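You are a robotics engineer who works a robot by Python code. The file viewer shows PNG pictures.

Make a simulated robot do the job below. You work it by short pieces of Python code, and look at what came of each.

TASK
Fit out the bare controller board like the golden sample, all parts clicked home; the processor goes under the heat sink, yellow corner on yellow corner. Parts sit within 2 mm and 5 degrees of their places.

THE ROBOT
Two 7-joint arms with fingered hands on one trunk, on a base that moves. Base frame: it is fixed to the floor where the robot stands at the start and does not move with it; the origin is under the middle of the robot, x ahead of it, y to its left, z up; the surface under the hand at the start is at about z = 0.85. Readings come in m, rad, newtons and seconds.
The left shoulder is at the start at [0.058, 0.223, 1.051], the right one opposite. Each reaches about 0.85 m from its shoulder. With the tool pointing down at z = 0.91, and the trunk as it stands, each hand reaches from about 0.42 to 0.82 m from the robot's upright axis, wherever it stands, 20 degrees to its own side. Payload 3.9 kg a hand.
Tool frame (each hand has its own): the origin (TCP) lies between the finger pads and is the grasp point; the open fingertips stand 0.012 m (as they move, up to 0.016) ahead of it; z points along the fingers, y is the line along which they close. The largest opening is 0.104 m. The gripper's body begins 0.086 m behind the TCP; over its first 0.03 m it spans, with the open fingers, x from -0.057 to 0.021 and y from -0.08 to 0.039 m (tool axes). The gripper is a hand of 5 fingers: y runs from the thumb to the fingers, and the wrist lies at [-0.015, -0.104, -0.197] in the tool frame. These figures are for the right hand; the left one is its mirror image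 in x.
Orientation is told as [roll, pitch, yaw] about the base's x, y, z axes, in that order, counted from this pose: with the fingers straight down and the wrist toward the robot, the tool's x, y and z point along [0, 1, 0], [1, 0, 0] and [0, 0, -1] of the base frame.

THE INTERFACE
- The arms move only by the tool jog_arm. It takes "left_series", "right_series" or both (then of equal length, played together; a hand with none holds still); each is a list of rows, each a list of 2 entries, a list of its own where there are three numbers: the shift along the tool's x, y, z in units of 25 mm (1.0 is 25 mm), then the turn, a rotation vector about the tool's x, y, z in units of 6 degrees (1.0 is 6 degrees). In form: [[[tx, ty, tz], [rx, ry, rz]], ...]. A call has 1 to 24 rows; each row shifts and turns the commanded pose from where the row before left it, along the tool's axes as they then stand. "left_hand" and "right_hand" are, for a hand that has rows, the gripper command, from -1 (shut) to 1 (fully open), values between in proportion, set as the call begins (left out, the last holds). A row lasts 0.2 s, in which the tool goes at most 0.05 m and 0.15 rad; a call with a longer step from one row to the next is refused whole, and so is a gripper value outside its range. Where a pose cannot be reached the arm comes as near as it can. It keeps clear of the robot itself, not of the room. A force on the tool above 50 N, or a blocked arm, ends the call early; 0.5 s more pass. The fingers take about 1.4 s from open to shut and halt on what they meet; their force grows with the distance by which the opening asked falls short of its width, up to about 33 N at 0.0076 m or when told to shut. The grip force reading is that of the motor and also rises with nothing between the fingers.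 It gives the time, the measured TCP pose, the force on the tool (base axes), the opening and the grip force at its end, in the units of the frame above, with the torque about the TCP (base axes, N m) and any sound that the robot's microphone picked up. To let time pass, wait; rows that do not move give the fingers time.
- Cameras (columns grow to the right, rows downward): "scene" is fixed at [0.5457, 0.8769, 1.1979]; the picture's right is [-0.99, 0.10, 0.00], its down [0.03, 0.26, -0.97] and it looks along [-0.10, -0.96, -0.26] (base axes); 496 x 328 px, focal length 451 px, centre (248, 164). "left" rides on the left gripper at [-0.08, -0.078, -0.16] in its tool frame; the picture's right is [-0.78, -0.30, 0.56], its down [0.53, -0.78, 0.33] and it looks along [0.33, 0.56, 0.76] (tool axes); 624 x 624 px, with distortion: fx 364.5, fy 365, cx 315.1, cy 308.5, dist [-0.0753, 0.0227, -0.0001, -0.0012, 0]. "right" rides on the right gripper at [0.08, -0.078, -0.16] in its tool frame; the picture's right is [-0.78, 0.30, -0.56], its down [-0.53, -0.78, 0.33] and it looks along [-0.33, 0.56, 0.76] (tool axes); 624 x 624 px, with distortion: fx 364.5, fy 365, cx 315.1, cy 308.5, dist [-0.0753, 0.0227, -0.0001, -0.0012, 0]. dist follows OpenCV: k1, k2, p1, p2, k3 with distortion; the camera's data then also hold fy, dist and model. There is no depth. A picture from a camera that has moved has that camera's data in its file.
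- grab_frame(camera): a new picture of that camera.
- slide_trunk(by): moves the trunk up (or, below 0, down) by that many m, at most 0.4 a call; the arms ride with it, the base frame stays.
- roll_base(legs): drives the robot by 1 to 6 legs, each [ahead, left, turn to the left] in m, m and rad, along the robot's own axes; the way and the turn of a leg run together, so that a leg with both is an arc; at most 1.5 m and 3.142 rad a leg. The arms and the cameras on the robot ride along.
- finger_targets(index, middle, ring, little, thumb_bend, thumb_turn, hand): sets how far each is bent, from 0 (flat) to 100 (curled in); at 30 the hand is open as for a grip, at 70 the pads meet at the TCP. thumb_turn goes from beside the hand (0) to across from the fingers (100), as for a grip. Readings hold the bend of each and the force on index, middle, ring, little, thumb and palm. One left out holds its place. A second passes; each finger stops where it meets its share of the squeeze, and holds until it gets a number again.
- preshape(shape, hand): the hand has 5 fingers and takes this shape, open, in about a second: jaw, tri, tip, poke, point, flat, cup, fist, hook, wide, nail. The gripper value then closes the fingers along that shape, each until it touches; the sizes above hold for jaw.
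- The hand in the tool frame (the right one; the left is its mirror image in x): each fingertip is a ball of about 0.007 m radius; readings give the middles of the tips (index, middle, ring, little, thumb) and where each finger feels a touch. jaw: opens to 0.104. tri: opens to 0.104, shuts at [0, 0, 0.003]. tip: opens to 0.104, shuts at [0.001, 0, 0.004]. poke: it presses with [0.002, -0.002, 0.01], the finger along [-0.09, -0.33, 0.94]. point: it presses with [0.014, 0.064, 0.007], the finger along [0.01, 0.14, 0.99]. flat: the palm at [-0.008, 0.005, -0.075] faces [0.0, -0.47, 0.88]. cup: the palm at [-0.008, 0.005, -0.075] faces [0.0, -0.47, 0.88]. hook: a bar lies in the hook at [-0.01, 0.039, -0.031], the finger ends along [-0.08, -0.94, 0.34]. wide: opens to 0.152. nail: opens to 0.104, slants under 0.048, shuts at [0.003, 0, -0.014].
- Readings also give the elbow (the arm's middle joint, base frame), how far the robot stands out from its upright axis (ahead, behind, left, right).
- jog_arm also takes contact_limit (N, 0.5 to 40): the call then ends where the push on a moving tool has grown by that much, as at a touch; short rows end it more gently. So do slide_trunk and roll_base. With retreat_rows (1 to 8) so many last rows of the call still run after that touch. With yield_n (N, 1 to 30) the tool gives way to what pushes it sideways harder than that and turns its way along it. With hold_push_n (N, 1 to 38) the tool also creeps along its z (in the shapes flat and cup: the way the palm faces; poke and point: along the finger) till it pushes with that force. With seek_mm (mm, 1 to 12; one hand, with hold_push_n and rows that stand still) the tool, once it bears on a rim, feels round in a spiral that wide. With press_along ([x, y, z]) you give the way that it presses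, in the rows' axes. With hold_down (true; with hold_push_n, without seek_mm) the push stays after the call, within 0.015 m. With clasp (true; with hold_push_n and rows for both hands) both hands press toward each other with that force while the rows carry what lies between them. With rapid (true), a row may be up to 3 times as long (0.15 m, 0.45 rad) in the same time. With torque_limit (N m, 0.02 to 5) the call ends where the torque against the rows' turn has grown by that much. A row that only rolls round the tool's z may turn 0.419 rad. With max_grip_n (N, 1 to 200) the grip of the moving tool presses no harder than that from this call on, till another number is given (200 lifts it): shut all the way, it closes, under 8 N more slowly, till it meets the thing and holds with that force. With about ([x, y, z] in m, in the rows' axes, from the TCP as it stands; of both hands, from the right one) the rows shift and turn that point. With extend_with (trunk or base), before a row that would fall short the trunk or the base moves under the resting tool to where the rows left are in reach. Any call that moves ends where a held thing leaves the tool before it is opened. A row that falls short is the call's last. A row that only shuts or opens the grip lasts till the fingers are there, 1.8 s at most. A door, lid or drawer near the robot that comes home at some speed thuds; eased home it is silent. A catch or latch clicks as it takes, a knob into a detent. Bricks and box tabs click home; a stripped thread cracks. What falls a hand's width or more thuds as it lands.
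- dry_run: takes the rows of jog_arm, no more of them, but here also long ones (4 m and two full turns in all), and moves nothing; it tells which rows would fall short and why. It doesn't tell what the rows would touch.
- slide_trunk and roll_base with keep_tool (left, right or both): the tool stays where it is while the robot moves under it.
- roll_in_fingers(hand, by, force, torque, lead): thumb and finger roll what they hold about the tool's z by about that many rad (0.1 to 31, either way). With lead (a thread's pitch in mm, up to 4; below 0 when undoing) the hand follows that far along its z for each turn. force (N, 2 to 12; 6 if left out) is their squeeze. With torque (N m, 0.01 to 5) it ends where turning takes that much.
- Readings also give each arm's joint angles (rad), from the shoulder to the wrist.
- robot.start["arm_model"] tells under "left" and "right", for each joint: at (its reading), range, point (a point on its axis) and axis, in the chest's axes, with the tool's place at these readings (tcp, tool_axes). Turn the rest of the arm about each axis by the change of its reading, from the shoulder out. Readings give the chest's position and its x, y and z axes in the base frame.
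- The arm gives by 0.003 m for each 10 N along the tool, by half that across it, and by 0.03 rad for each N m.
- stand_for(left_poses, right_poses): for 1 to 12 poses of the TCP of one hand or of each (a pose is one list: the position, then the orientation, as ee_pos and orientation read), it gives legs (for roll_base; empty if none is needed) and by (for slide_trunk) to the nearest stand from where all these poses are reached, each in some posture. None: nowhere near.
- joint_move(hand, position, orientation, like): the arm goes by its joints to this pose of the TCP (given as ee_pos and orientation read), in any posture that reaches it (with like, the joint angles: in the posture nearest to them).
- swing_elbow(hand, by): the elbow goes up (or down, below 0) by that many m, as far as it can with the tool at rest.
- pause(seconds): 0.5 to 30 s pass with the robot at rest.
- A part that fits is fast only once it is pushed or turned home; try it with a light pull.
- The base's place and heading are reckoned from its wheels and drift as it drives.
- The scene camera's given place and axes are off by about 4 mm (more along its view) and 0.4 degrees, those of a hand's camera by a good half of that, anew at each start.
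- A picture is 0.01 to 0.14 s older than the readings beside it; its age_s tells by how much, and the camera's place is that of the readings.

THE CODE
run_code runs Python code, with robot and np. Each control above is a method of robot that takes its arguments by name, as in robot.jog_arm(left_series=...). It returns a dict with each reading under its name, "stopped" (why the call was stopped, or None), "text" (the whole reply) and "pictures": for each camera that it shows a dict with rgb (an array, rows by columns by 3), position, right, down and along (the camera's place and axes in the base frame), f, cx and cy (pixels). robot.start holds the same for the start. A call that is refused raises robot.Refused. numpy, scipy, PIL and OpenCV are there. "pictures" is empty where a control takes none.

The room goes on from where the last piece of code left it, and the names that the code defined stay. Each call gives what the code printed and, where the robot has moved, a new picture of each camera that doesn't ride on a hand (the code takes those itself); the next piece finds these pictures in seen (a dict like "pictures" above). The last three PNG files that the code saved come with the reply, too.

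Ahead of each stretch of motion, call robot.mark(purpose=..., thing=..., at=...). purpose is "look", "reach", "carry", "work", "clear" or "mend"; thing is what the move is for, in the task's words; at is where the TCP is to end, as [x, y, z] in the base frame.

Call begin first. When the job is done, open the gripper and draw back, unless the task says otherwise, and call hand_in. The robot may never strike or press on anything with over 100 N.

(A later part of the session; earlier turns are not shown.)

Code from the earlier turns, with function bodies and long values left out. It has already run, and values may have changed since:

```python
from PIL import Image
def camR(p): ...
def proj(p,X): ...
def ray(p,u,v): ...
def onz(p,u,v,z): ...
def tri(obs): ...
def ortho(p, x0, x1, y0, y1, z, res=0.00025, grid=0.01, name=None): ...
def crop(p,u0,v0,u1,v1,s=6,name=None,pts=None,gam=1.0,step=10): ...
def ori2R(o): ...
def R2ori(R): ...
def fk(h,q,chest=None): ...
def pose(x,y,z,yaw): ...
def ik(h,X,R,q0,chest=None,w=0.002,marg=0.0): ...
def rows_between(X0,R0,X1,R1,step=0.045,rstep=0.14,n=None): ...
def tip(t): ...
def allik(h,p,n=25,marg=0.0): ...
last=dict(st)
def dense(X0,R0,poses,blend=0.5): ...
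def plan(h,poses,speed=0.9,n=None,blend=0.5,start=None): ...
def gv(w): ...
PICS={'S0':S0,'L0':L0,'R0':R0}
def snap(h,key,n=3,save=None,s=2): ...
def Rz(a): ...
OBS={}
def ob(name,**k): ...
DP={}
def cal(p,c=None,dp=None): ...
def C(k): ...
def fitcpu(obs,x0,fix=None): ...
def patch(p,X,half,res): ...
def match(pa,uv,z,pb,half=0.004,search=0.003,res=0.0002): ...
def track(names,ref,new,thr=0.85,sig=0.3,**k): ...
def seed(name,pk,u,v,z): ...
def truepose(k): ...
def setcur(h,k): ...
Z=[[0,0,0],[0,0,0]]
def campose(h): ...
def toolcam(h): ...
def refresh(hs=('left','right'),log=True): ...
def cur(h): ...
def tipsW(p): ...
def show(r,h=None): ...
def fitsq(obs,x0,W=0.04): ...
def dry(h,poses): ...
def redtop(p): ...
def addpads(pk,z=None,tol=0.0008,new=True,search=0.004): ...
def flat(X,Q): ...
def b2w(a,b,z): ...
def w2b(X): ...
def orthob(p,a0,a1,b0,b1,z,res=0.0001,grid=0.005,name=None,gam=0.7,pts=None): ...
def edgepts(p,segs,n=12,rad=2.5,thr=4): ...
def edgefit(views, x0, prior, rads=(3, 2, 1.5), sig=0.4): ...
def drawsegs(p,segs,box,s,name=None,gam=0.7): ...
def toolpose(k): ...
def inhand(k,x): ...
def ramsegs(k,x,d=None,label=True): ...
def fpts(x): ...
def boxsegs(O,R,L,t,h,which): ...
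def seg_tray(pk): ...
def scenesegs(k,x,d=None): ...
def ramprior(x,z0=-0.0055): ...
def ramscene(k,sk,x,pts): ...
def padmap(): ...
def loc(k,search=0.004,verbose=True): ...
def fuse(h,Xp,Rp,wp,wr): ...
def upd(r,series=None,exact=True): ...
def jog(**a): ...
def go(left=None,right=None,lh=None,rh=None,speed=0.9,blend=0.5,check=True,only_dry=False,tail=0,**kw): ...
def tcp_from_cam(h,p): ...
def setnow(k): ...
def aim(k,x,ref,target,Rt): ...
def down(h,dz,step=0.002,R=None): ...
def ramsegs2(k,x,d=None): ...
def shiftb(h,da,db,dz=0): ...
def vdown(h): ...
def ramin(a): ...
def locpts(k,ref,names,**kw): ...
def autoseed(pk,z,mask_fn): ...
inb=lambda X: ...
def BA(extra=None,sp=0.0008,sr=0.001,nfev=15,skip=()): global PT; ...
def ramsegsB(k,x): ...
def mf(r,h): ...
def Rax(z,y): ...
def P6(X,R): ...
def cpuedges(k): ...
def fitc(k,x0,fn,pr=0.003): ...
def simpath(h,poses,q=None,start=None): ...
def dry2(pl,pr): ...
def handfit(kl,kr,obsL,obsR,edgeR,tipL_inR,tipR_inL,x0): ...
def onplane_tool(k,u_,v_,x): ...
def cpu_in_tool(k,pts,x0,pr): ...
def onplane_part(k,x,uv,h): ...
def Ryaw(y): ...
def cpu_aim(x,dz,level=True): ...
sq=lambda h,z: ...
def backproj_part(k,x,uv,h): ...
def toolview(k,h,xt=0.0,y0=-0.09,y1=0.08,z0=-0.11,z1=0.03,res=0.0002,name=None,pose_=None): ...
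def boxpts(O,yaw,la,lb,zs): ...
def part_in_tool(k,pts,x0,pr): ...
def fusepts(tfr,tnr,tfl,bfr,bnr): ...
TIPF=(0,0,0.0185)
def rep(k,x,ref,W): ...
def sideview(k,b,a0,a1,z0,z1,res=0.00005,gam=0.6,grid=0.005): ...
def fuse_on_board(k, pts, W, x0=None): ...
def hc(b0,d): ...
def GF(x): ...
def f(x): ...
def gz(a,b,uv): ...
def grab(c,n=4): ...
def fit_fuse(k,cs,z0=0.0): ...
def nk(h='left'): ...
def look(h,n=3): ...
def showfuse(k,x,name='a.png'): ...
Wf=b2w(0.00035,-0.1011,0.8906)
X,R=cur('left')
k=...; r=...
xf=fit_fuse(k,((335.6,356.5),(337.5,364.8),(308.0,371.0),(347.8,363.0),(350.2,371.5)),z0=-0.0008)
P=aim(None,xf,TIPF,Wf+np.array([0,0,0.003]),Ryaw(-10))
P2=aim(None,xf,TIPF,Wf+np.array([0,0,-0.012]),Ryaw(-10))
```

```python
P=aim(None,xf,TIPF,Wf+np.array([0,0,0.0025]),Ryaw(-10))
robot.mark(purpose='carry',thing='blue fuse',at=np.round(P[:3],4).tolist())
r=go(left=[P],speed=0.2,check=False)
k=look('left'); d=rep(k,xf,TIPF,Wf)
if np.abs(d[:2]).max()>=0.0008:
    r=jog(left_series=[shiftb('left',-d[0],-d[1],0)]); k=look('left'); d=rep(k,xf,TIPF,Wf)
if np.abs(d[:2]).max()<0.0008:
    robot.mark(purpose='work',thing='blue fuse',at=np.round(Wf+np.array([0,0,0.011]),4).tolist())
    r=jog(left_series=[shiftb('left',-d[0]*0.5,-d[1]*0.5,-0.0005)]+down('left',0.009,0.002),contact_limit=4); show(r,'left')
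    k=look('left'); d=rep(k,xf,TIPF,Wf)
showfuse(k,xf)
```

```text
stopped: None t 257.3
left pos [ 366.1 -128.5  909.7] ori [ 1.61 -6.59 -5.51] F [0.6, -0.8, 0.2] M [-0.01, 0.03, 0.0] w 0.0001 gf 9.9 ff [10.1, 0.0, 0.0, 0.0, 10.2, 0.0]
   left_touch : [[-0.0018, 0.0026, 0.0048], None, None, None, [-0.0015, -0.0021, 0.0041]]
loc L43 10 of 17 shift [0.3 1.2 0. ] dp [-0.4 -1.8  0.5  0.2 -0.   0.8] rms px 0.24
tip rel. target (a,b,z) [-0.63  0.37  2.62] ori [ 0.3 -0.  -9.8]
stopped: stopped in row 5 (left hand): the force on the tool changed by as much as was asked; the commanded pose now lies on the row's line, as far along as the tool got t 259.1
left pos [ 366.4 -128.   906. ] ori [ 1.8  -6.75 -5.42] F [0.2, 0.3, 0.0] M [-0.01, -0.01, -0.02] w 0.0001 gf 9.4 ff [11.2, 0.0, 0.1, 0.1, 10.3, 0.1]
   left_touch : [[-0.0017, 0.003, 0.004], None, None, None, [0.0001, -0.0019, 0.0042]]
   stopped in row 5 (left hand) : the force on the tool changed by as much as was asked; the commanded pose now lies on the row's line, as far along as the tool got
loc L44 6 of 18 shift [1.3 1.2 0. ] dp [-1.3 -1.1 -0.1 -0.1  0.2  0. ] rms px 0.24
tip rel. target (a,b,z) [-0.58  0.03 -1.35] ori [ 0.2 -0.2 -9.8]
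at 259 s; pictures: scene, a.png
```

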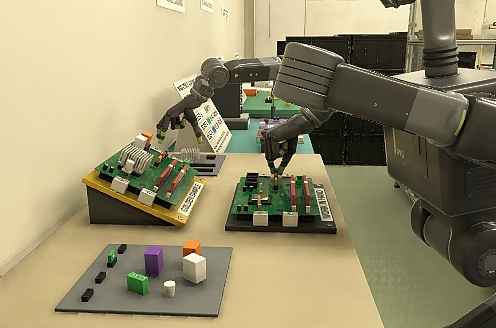

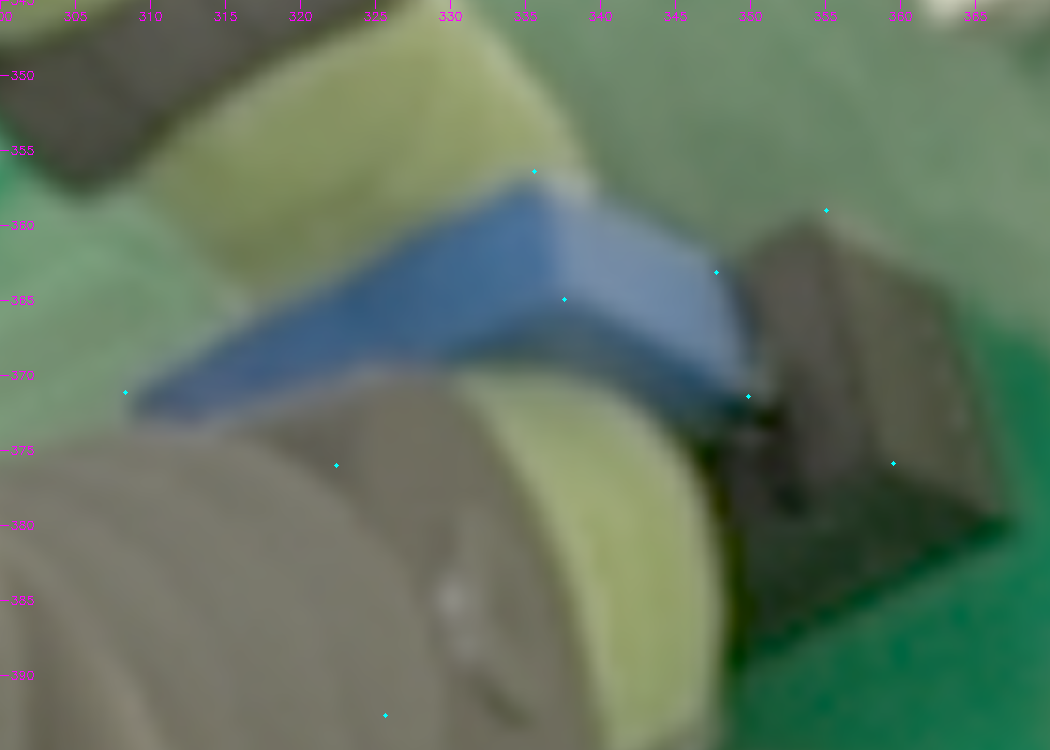

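```python
r=jog(left_series=[shiftb('left',0.0,0.0003,0)]+[Z]*11,max_grip_n=14,hold_push_n=14,press_along=vdown('left')); show(r,'left')
k=look('left'); d=rep(k,xf,TIPF,Wf)
crop(C(k),295,340,370,395,14,'a.png',gam=0.5,step=5,pts=boxpts(Wf,-10,0.0052,0.0188,[0.0136,0.0018]))
```

```text
stopped: None t 263.9
left pos [ 366.3 -127.8  899.9] ori [ 1.53 -6.81 -5.52] F [0.0, -0.7, 13.4] M [-0.01, -0.01, -0.04] w 0.0001 gf 14.2 ff [19.5, 0.0, 0.0, 0.0, 17.3, 0.0]
   left_mean force : [0.5, -0.16, 11.11]
   left_touch : [[-0.0007, 0.0037, 0.0047], None, None, None, [-0.001, -0.0021, 0.0038]]
   heard : snap
loc L45 8 of 17 shift [1.8 0.4 0. ] dp [-1.7 -0.4 -0.1 -0.   0.1  0.3] rms px 0.19
tip rel. target (a,b,z) [-0.97 -0.65 -7.12] ori [ -0.   -0.3 -10. ]
at 264 s; pictures: scene, a.png
```

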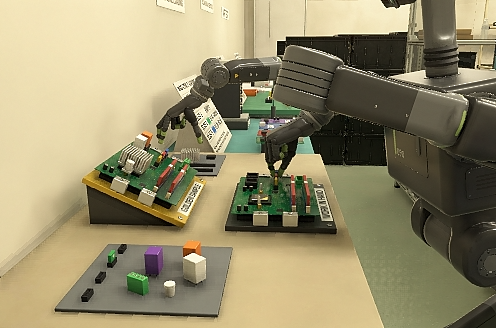

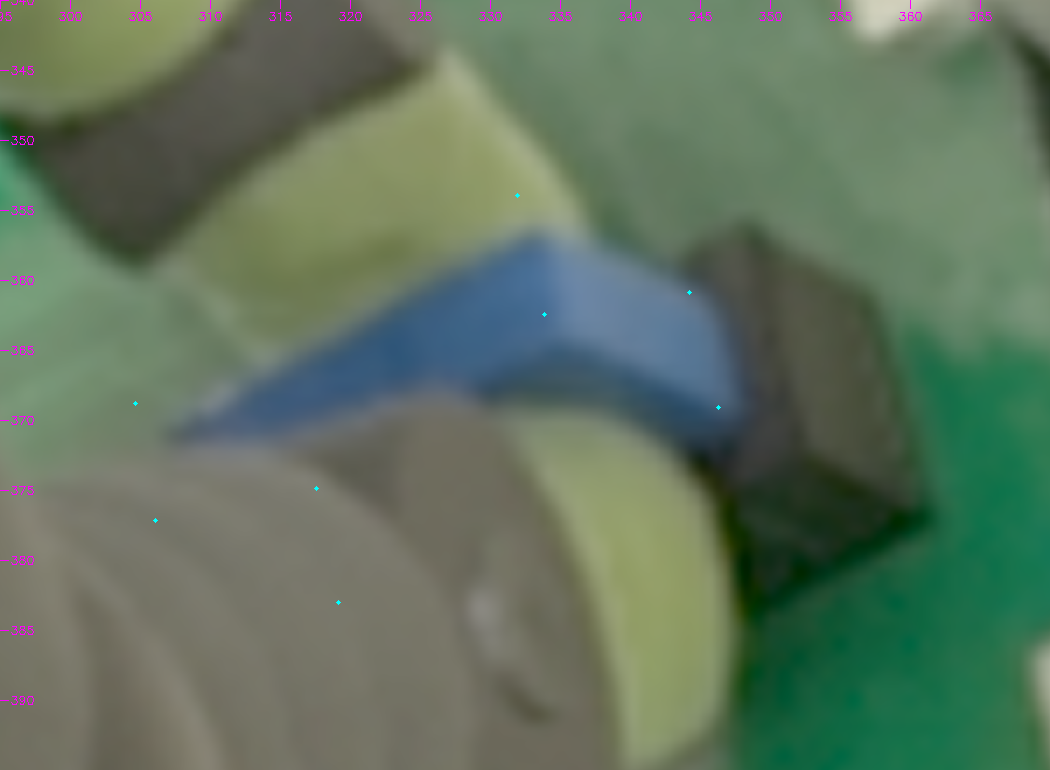

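```python
r=jog(left_series=[shiftb('left',0.0002,0,0.0042)]*2+[Z,Z]); show(r,'left')
kr=nk('right'); snap('right',kr,4)
HSn=['rt_hole','rt_tab1','rt_tab2','rt_fin1','rt_fin2','rt_fin3','rt_tray','rt_r1a','rt_r2a']
ob('rt_hole',**{kr:(165.8,413.0)})
crop(C(kr),135,360,315,500,6,'a.png',gam=0.8,pts=[PT[n] for n in HSn])
c=C('L7')
print([np.round(onz(c,*uv,0.894)[:2]*1000) for uv in((442.8,426),(485.5,404.8),(505.5,441),(460,461.5))])
```

```text
stopped: None t 267.1
left pos [ 366.2 -128.1  900.8] ori [ 1.53 -6.72 -5.52] F [1.2, -1.2, -1.4] M [-0.01, 0.02, 0.02] w 0.0001 gf 13.7 ff [14.9, 0.0, 0.0, 0.1, 14.2, 0.0]
   left_mean force : [0.06, -1.65, -1.06]
   left_touch : [[-0.0011, 0.0023, 0.0038], None, None, None, [-0.0013, -0.0017, 0.0042]]
[array([631., 255.]), array([626., 229.]), array([606., 233.]), array([611., 259.])]
at 268 s; pictures: scene, a.png
```

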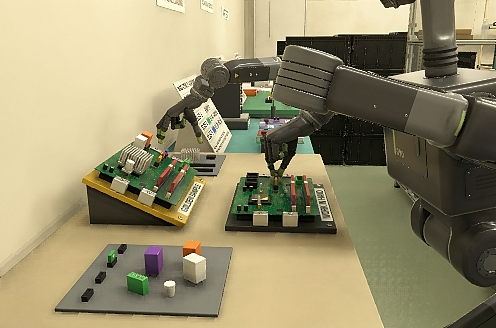

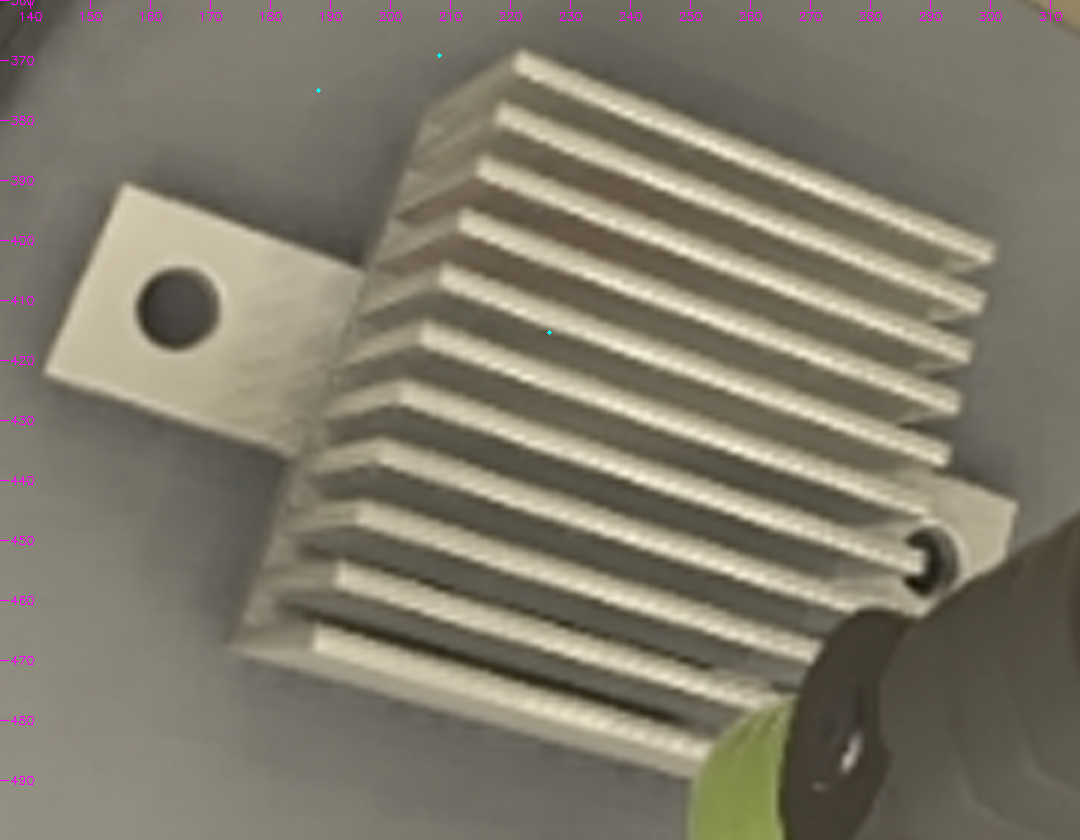

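```python
del OBS['rt_hole'][kr]
print(kr,PICS[kr]['position'],PICS['R48']['position'],cur('right'))
for n in HSn: print(n,np.round(PT[n]*1000,1),np.round(proj(C(kr),PT[n]),1),np.round(proj(C('R48'),PT[n]),1))
crop(C('R38'),370,80,500,200,7,'b.png',gam=0.8,pts=[PT[n] for n in HSn])
crop(C(kr),0,200,400,624,2.5,'a.png',gam=0.8,pts=[PT[n] for n in HSn],step=50)
```

```text
R146 [ 0.5387 -0.3566  1.0744] [ 0.5382 -0.3558  1.0742] (array([ 0.6026, -0.4477,  0.9138]), array([[ 0.1714,  0.9852,  0.0052],
       [ 0.9852, -0.1714,  0.005 ],
       [ 0.0059,  0.0043, -1.    ]]))
rt_hole [ 607.1 -409.4  859.3] [208.2 369.1] [209.9 368.7]
rt_tab1 [ 617.6 -402.3  859.2] [202.2 349.3] [203.9 348.9]
rt_tab2 [ 599.7 -399.1  859.1] [187.9 375.1] [189.8 374.6]
rt_fin1 [ 629.8 -428.7  885.5] [263.6 335.2] [265.1 334.7]
rt_fin2 [ 578.7 -419.5  885.6] [226.5 415.4] [228.5 414.7]
rt_fin3 [ 620.6 -480.1  885.4] [329.5 376.6] [330.9 375.9]
rt_tray [ 668.4 -305.2  853.2] [ 74.  216.7] [ 75.7 216.7]
rt_r1a [ 646.6 -325.9  886.8] [ 98.4 232.4] [100.3 232.3]
rt_r2a [ 638.2 -375.3  886.4] [183.5 286. ] [185.2 285.7]
at 268 s; pictures: b.png, a.png
```

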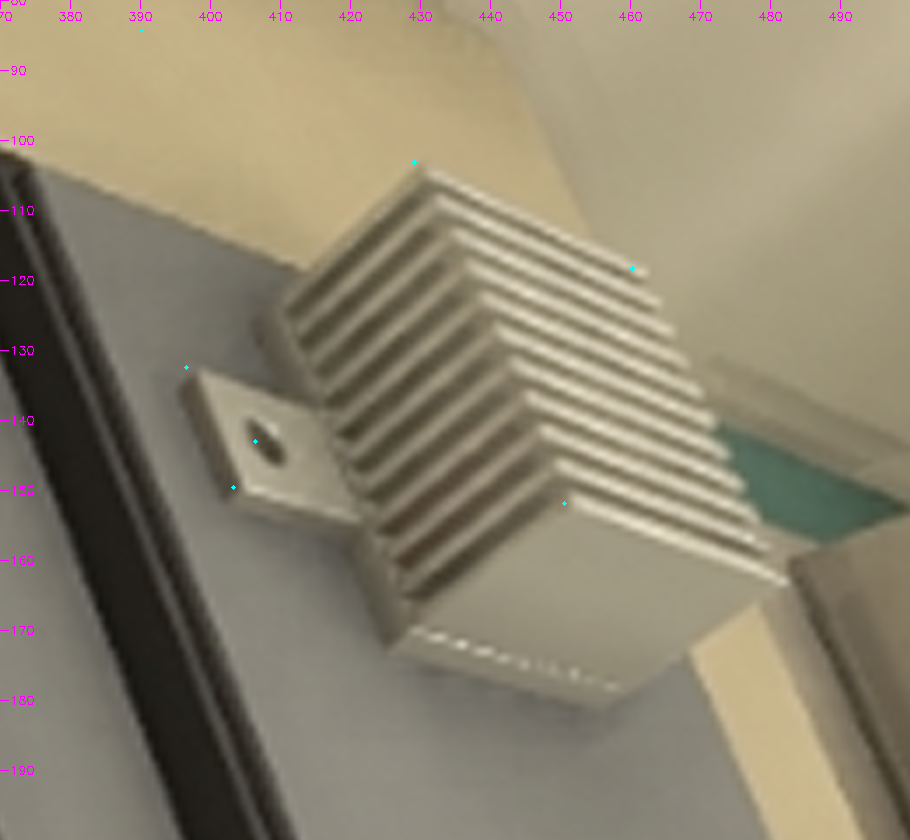

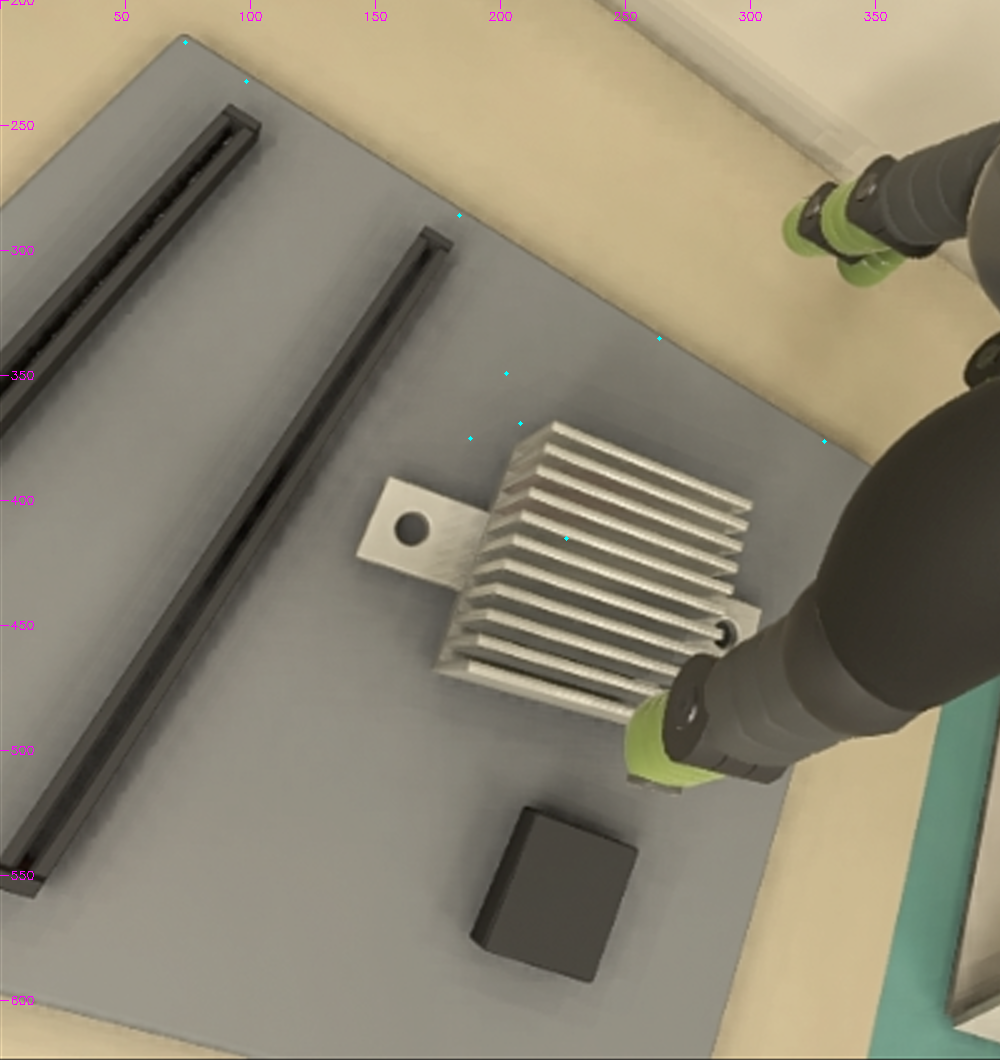

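```python
c=C(kr)
h1=onz(c,164.5,411.3,0.859); h2=onz(c,289.5,453.5,0.859); print(h1,h2,np.linalg.norm(h1-h2),np.rad2deg(np.arctan2(*(h1-h2)[[1,0]]))-90,(h1+h2)/2)
print([np.round(onz(c,*uv,0.8852)*1000,1) for uv in((221.3,368.2),(301.2,400.5),(186.8,468.3))])
print([np.round(onz(c,*uv,0.859)*1000,1) for uv in((155.5,390.3),(142.0,422.0),(304.8,443.8))])
ims=[crop(PICS[s_],150,110,250,180,6,gam=0.8,step=20) for s_ in('S18','S19','S20','S21')]
Image.fromarray(np.vstack([np.hstack(ims[:2]),np.hstack(ims[2:])])).save('a.png')
for kk in('R41','R42','R47'): print(kk,np.round(proj(C(kk),PT['rt_fin2'])))
crop(C('R41'),350,70,480,200,7,'b.png',gam=0.8,pts=[PT[n] for n in HSn])
```

```text
[ 0.5764 -0.3932  0.859 ] [ 0.5723 -0.4758  0.859 ] 0.08267393882829419 -2.8754374529921023 [ 0.5743 -0.4345  0.859 ]
[array([ 602. , -409.7,  885.2]), array([ 599.5, -462.5,  885.2]), array([ 549.6, -407.3,  885.2])]
[array([ 585.8, -384.8,  859. ]), array([ 567.9, -383.9,  859. ]), array([ 580.7, -485.9,  859. ])]
R41 [436. 166.]
R42 [-10000.    401.]
R47 [-10000.    422.]
at 268 s; pictures: a.png, b.png
```

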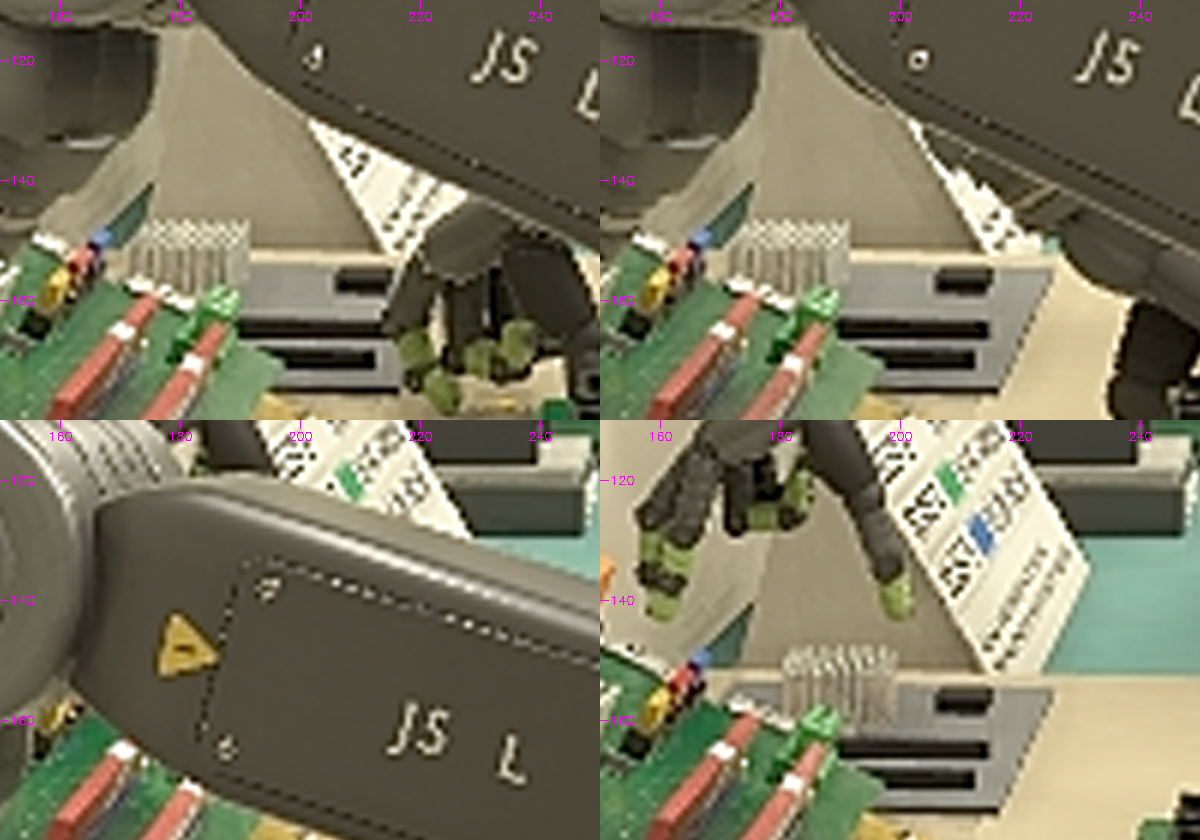

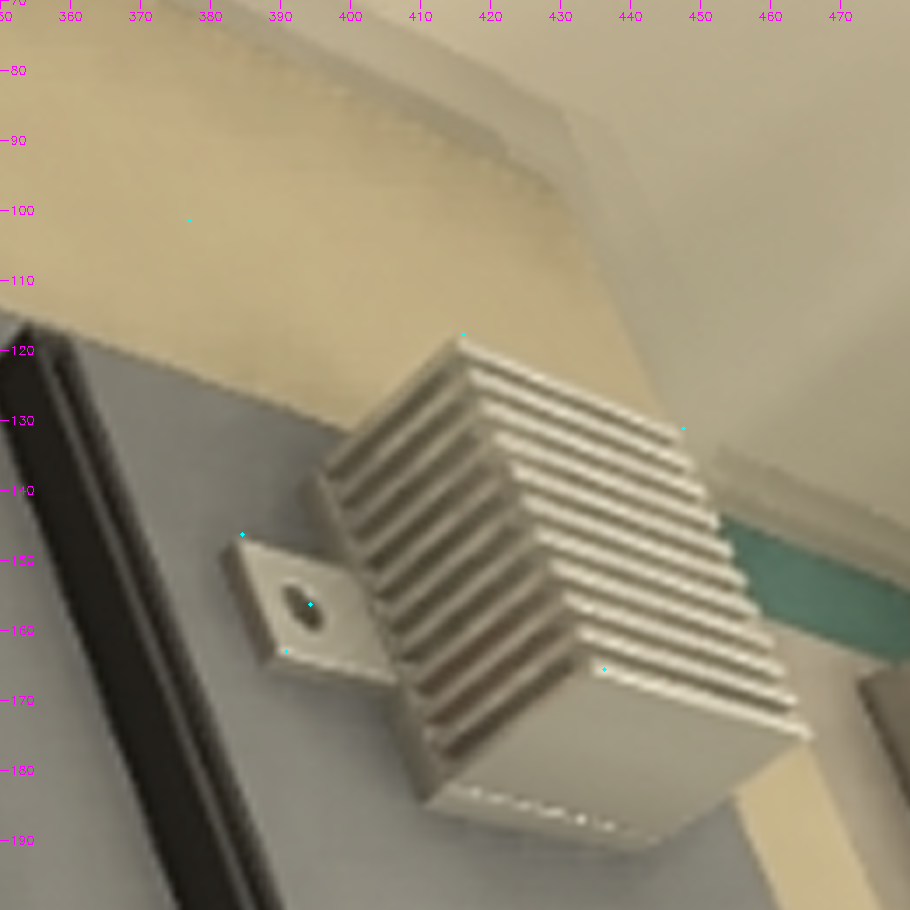

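```python
crop(C(kr),175,510,270,600,10,'a.png',gam=0.5,step=10)
for z in (0.862,0.866,0.870): print(z,[np.round(onz(c,*uv,z)[:2]*1000,1).tolist() for uv in((210.5,523),(255,540),(237,592),(194,579))])
print(np.round(onz(c,188,574.5,0.855)*1000,1))
print({n:np.round(PT[n]*1000,1) for n in('rt_lid1','rt_lid2','cpu_s1','cpu_s2')})
```

```text
0.862 [[527.0, -434.4], [522.1, -462.4], [497.1, -458.1], [501.3, -433.2]]
0.866 [[527.3, -432.9], [522.4, -460.4], [498.0, -456.2], [502.0, -431.7]]
0.87 [[527.5, -431.4], [522.8, -458.4], [498.8, -454.3], [502.8, -430.3]]
[ 501.7 -432.   855. ]
{'rt_lid1': array([ 527.2, -434.5,  872.3]), 'rt_lid2': array([ 493.7, -428.7,  873.1]), 'cpu_s1': array([ 530.9, -432. ,  867.7]), 'cpu_s2': array([ 491.4, -424.4,  868.6])}
at 268 s; pictures: a.png
```

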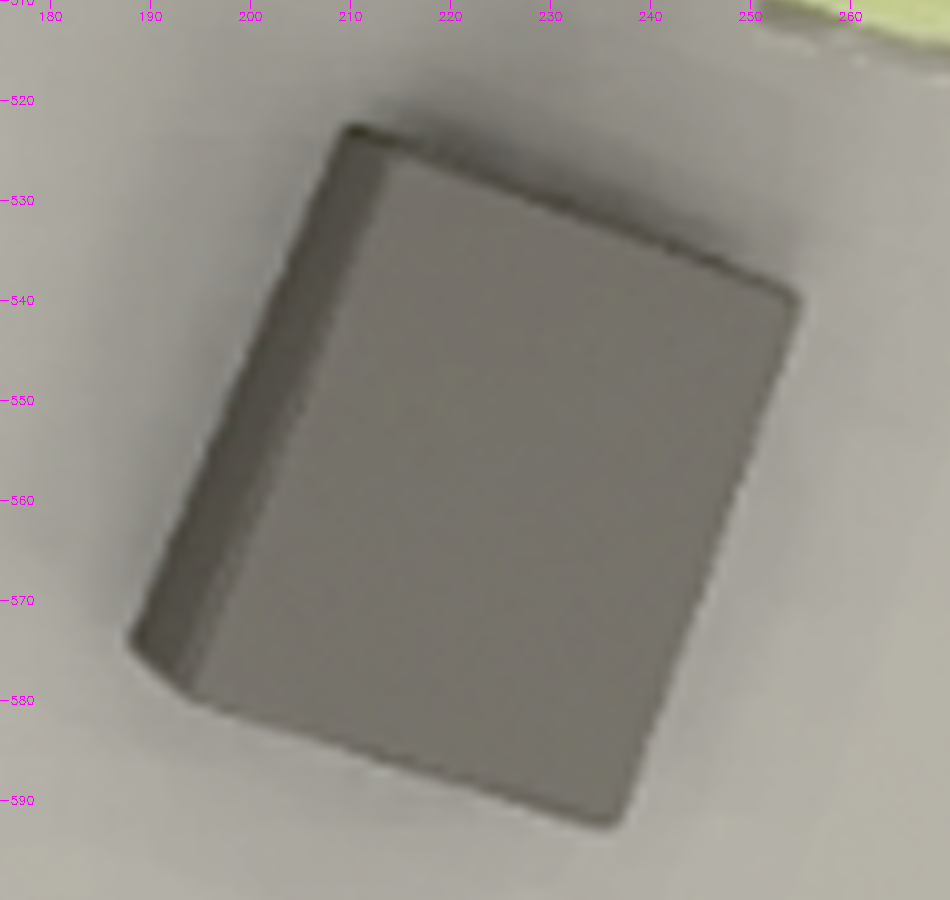

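```python
HS=np.array([0.5744,-0.4348,0.8852]); CP1=np.array([0.6221,0.2026,0.8733])
X,R=cur('left')
pl=[pose(X[0],X[1],0.925,-6),pose(X[0]+0.02,X[1]+0.03,0.947,-7),pose(0.49,0.12,0.952,-15),pose(CP1[0]-0.015,CP1[1]-0.012,0.935,-25),pose(CP1[0],CP1[1]-0.004,0.905,-25)]
rl=[Z]+plan('left',pl,0.9); n=len(rl)
rr=plan('right',[pose(HS[0],HS[1],0.910,-2.9)],0.9,n=n)
t=robot.dry_run(left_series=rl,right_series=rr)['text']; print(n,t[:30])
robot.mark(purpose='reach',thing='heat sink and first cap',at=[0.5744,-0.4348,0.910])
if 'every row' in t:
    r=jog(left_series=rl,right_series=rr,left_hand=gv(0.027),right_hand=gv(0.066),max_grip_n=10); show(r)
    kl=nk(); snap('left',kl,4,save='a.png'); kr=nk('right'); snap('right',kr,4)
    crop(C(kr),170,300,380,500,5,'b.png',gam=0.8,pts=boxpts(HS,-2.9,0.052,0.052,[0]))
```

```text
13 every row is in reach
left fin
stopped: None t 272.6
left pos [618.9 196.9 904.6] ori [ -0.08   0.13 -24.97] F [-0.6, 0.1, -0.4] M [-0.01, -0.01, 0.01] w 0.0251 gf 0.1 ff [0.0, 0.0, 0.0, 0.0, 0.1, 0.1]
right pos [ 574.  -434.7  910.2] ori [ 0.07 -0.04 -2.98] F [0.4, -0.2, 0.4] M [0.0, 0.05, -0.01] w 0.0665 gf 0.1 ff [0.0, 0.0, 0.0, 0.1, 0.0, 0.0]
at 273 s; pictures: scene, a.png, b.png
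```

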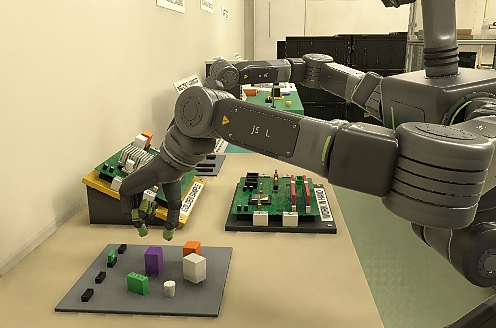

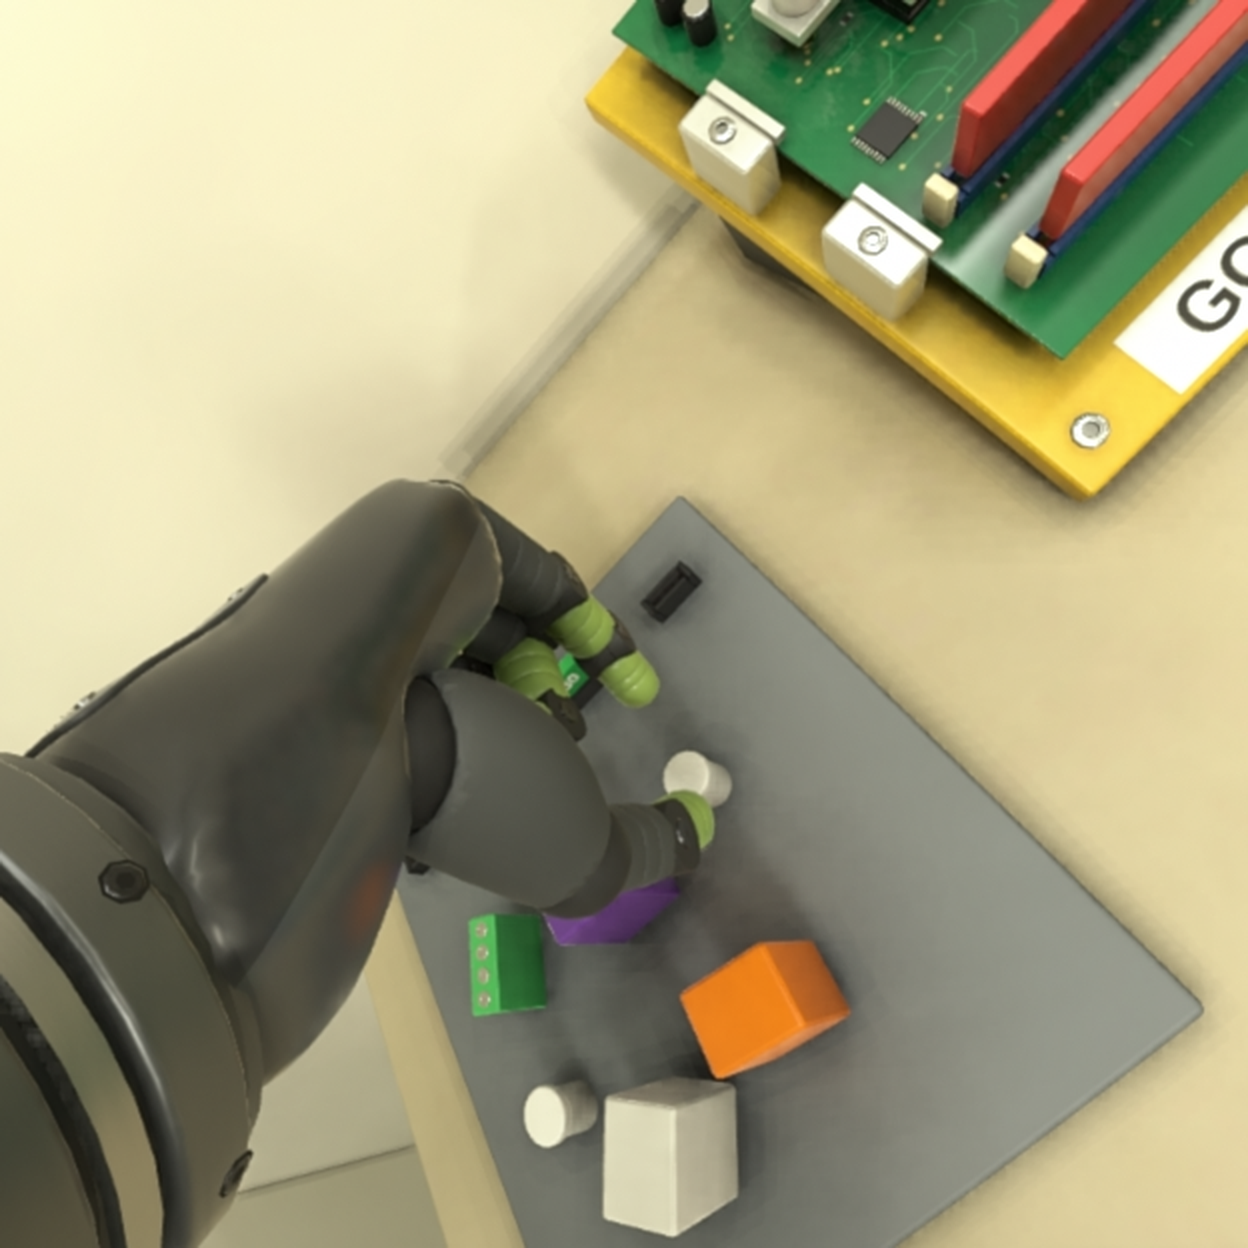

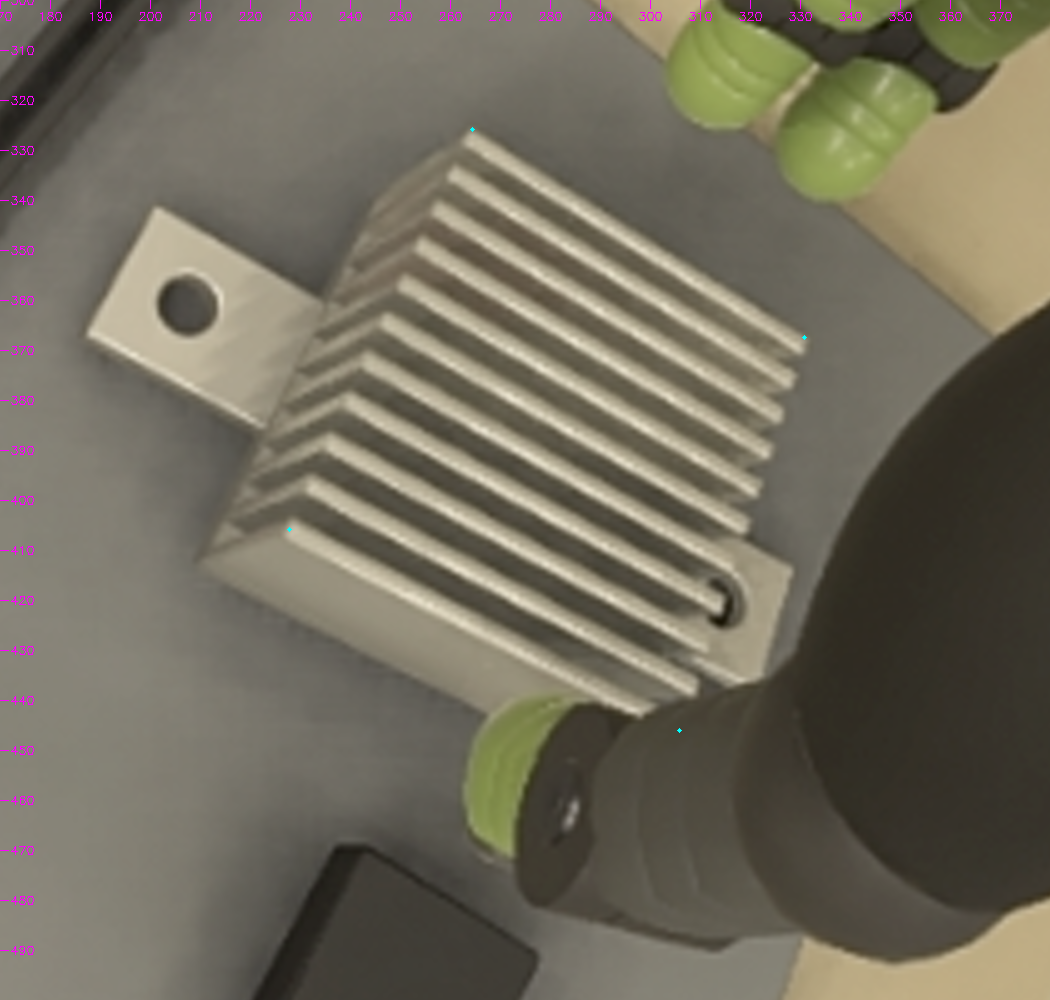

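```python
robot.mark(purpose='reach',thing='heat sink',at=[0.5744,-0.4348,0.8795])
r=jog(right_series=plan('right',[pose(HS[0],HS[1],0.8792,-2.9)],0.25),contact_limit=5); show(r,'right')
if not r['stopped']:
    r=jog(right_series=[Z],right_hand=-1,max_grip_n=10); show(r,'right'); print(r['right_fingertips'])
kr=nk('right'); snap('right',kr,4)
crop(C(kr),190,270,400,470,5,'b.png',gam=0.8,pts=boxpts(HS,-2.9,0.052,0.052,[0]))
```

```text
stopped: None t 274.4
right pos [ 573.8 -434.5  879.2] ori [ 0.1   0.02 -2.99] F [0.7, 0.7, -0.6] M [-0.02, 0.02, 0.01] w 0.0665 gf 0.1 ff [0.0, 0.1, 0.1, 0.0, 0.1, 0.1]
stopped: None t 276.2
right pos [ 573.6 -434.3  879.2] ori [ 0.15  0.03 -3.03] F [-0.8, 0.1, 0.2] M [-0.01, 0.03, -0.02] w 0.0472 gf 10.6 ff [4.6, 4.6, 0.0, 0.0, 9.1, 0.0]
   right_mean force : [0.34, 0.06, 0.17]
   right_touch : [[0.0077, 0.0252, 0.0039], [-0.0089, 0.0247, 0.0048], None, None, [0.0001, -0.0269, 0.0029]]
[[0.0088, 0.0301, 0.0046], [-0.0098, 0.0292, 0.0038], [-0.0261, -0.0071, -0.0614], [-0.036, -0.0069, -0.0665], [0.0006, -0.0324, 0.0034]]
at 276 s; pictures: scene, b.png
```

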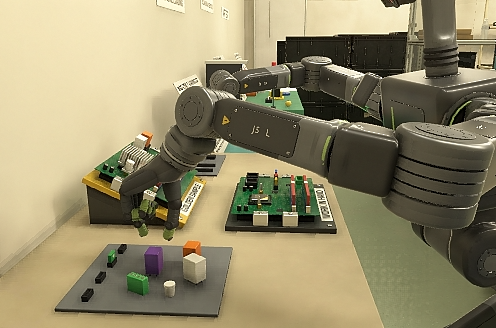

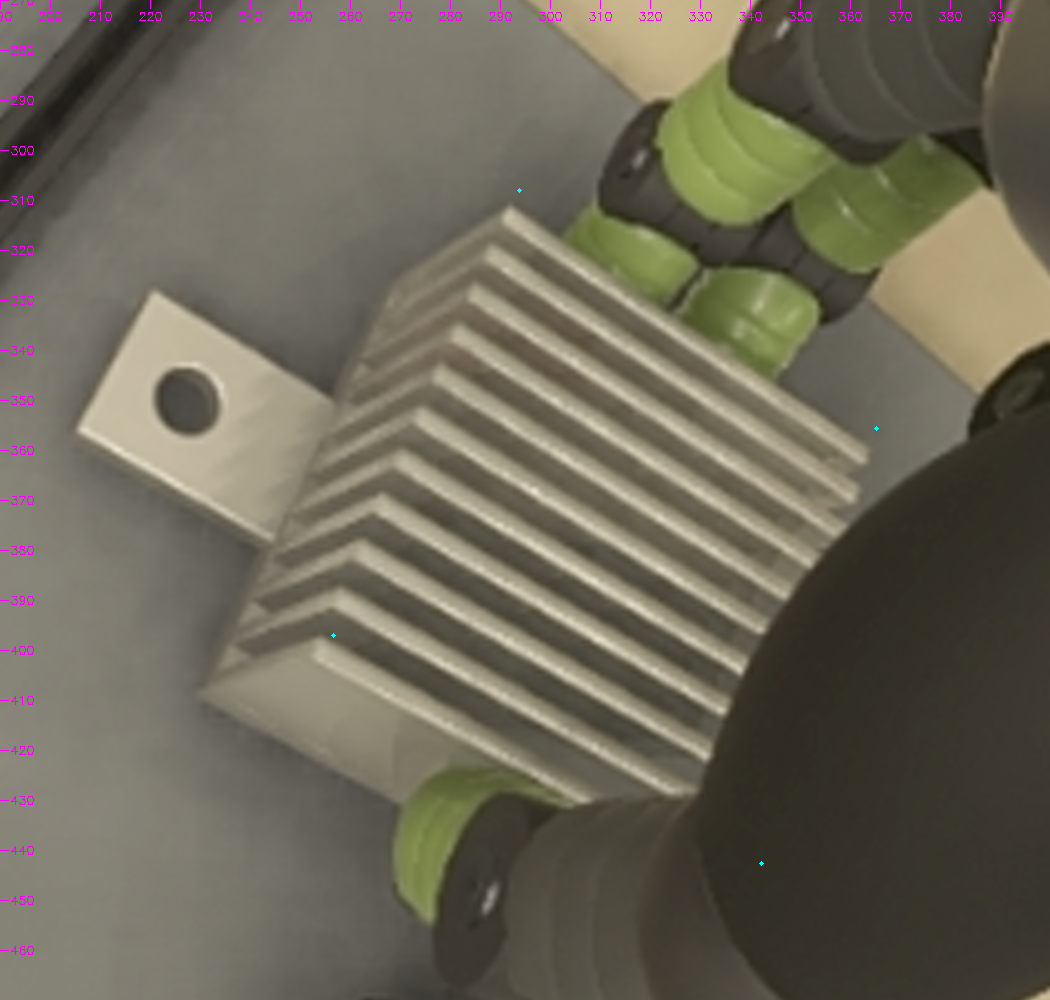

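```python
HM=dict(tpp=(0.026,0.026,0),tmp=(-0.026,0.026,0),tpm=(0.026,-0.026,0),bpm=(0.026,-0.026,0.030),tabp=(0.05,0.009,0.0262),tabm=(0.05,-0.009,0.0262),hole=(0.041,0,0.0262))
def hs_fit(k,d,x0): return part_in_tool(k,[(HM[n],uv) for n,uv in d.items()],x0,np.array([.002,.0007,.002,.03,.03,.03]))
hd=dict(tpp=(291.8,311.0),tmp=(364.2,359.5),tpm=(252.8,401.3),bpm=(229.5,409.0),tabp=(220.5,328.0),tabm=(205.0,355.8),hole=(227.3,350.2))
xh=hs_fit(kr,hd,np.array([0,-0.001,-0.006,0,0,0])); kh0=kr
STL=b2w(0.0324,0.0900,0.9066); STR=b2w(0.0324,0.0081,0.9066); SC=(STL+STR)/2
P=aim(None,xh,(0,0,0.030),SC+np.array([0,0,0.007]),Ryaw(-10)); print(np.round(P[:3],4),np.rad2deg(P[3:]))
P1=list(P); P1[1]-=0.03; P1[2]=0.965
X,R=cur('right')
path=[pose(X[0],X[1],0.915,-3),pose(0.53,-0.37,0.955,-5),pose(0.45,-0.18,0.965,-9),P1,P]
print(last['left_elbow'],simpath('right',path)); go(right=path,speed=0.75,only_dry=True)
```

```text
R149 [ 0.2 -0.8 -7.5] [-0.1 -0.5  0.2] sd [0.2 0.2 0.5] [0.4 0.3 0.2] res [-0.3 -0.2 -0.1 -0.6  0.2 -0.  -2.4  0.   0.5 -0.5  0.6  1.1  1.3  0.3  0.1  0.3 -0.8 -0.  -0.3  0.1]
[0.4262 0.0124 0.9361] [ 0.4768  0.0562 -9.7915]
[0.3004, 0.4484, 1.0658] {'q': array([ 2.35,  0.21, -1.85,  2.04, -1.7 ,  1.42, -1.15]), 'elbow': array([ 0.327, -0.272,  1.233]), 'wrist': array([0.321, 0.014, 1.133]), 'lowest_elbow': np.float64(1.102), 'err': np.float64(0.0)}
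16 rows: every row is in reach
right fingertips at the last pose, as now bent (base frame): [[0.457, 0.015, 0.93], [0.454, -0.002, 0.93], [0.414, -0.012, 0.995], [0.413, -0.022, 1.001], [0.394, 0.017, 0.931]]
at 276 s; pictures: scene
```

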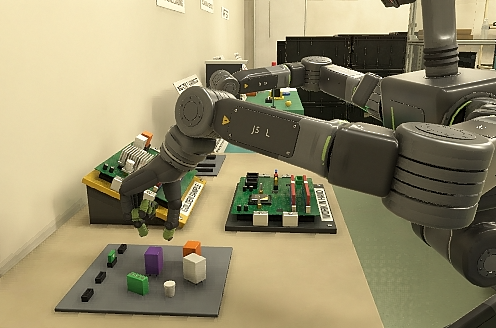

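```python
robot.mark(purpose='carry',thing='heat sink',at=np.round(P[:3],4).tolist())
r=go(right=path,speed=0.75)
kr=look('right',4)
Image.fromarray(PICS[kr]['rgb']).resize((1248,1248),Image.LANCZOS).save('a.png')
O,R=inhand(kr,xh)
crop(C(kr),190,290,380,440,6,'b.png',gam=0.8,pts=[O+R@np.array(HM[n]) for n in HM]+[STL,STR])
```

```text
stopped: None t 279.9
right pos [426.5  13.4 932.9] ori [ 0.15 -0.22 -9.42] F [-0.7, 0.2, -1.0] M [0.01, 0.01, -0.03] w 0.0471 gf 10.4 ff [4.5, 4.6, 0.0, 0.1, 9.2, 0.0]
   right_touch : [[0.0078, 0.0247, 0.004], [-0.0092, 0.0247, 0.0042], None, None, [-0.0001, -0.0272, 0.0034]]
loc R150 45 of 51 shift [0.1 0.7 0. ] dp [-0.1 -0.8 -0.3 -0.2  0.1  0.1] rms px 0.15
at 280 s; pictures: scene, a.png, b.png
```

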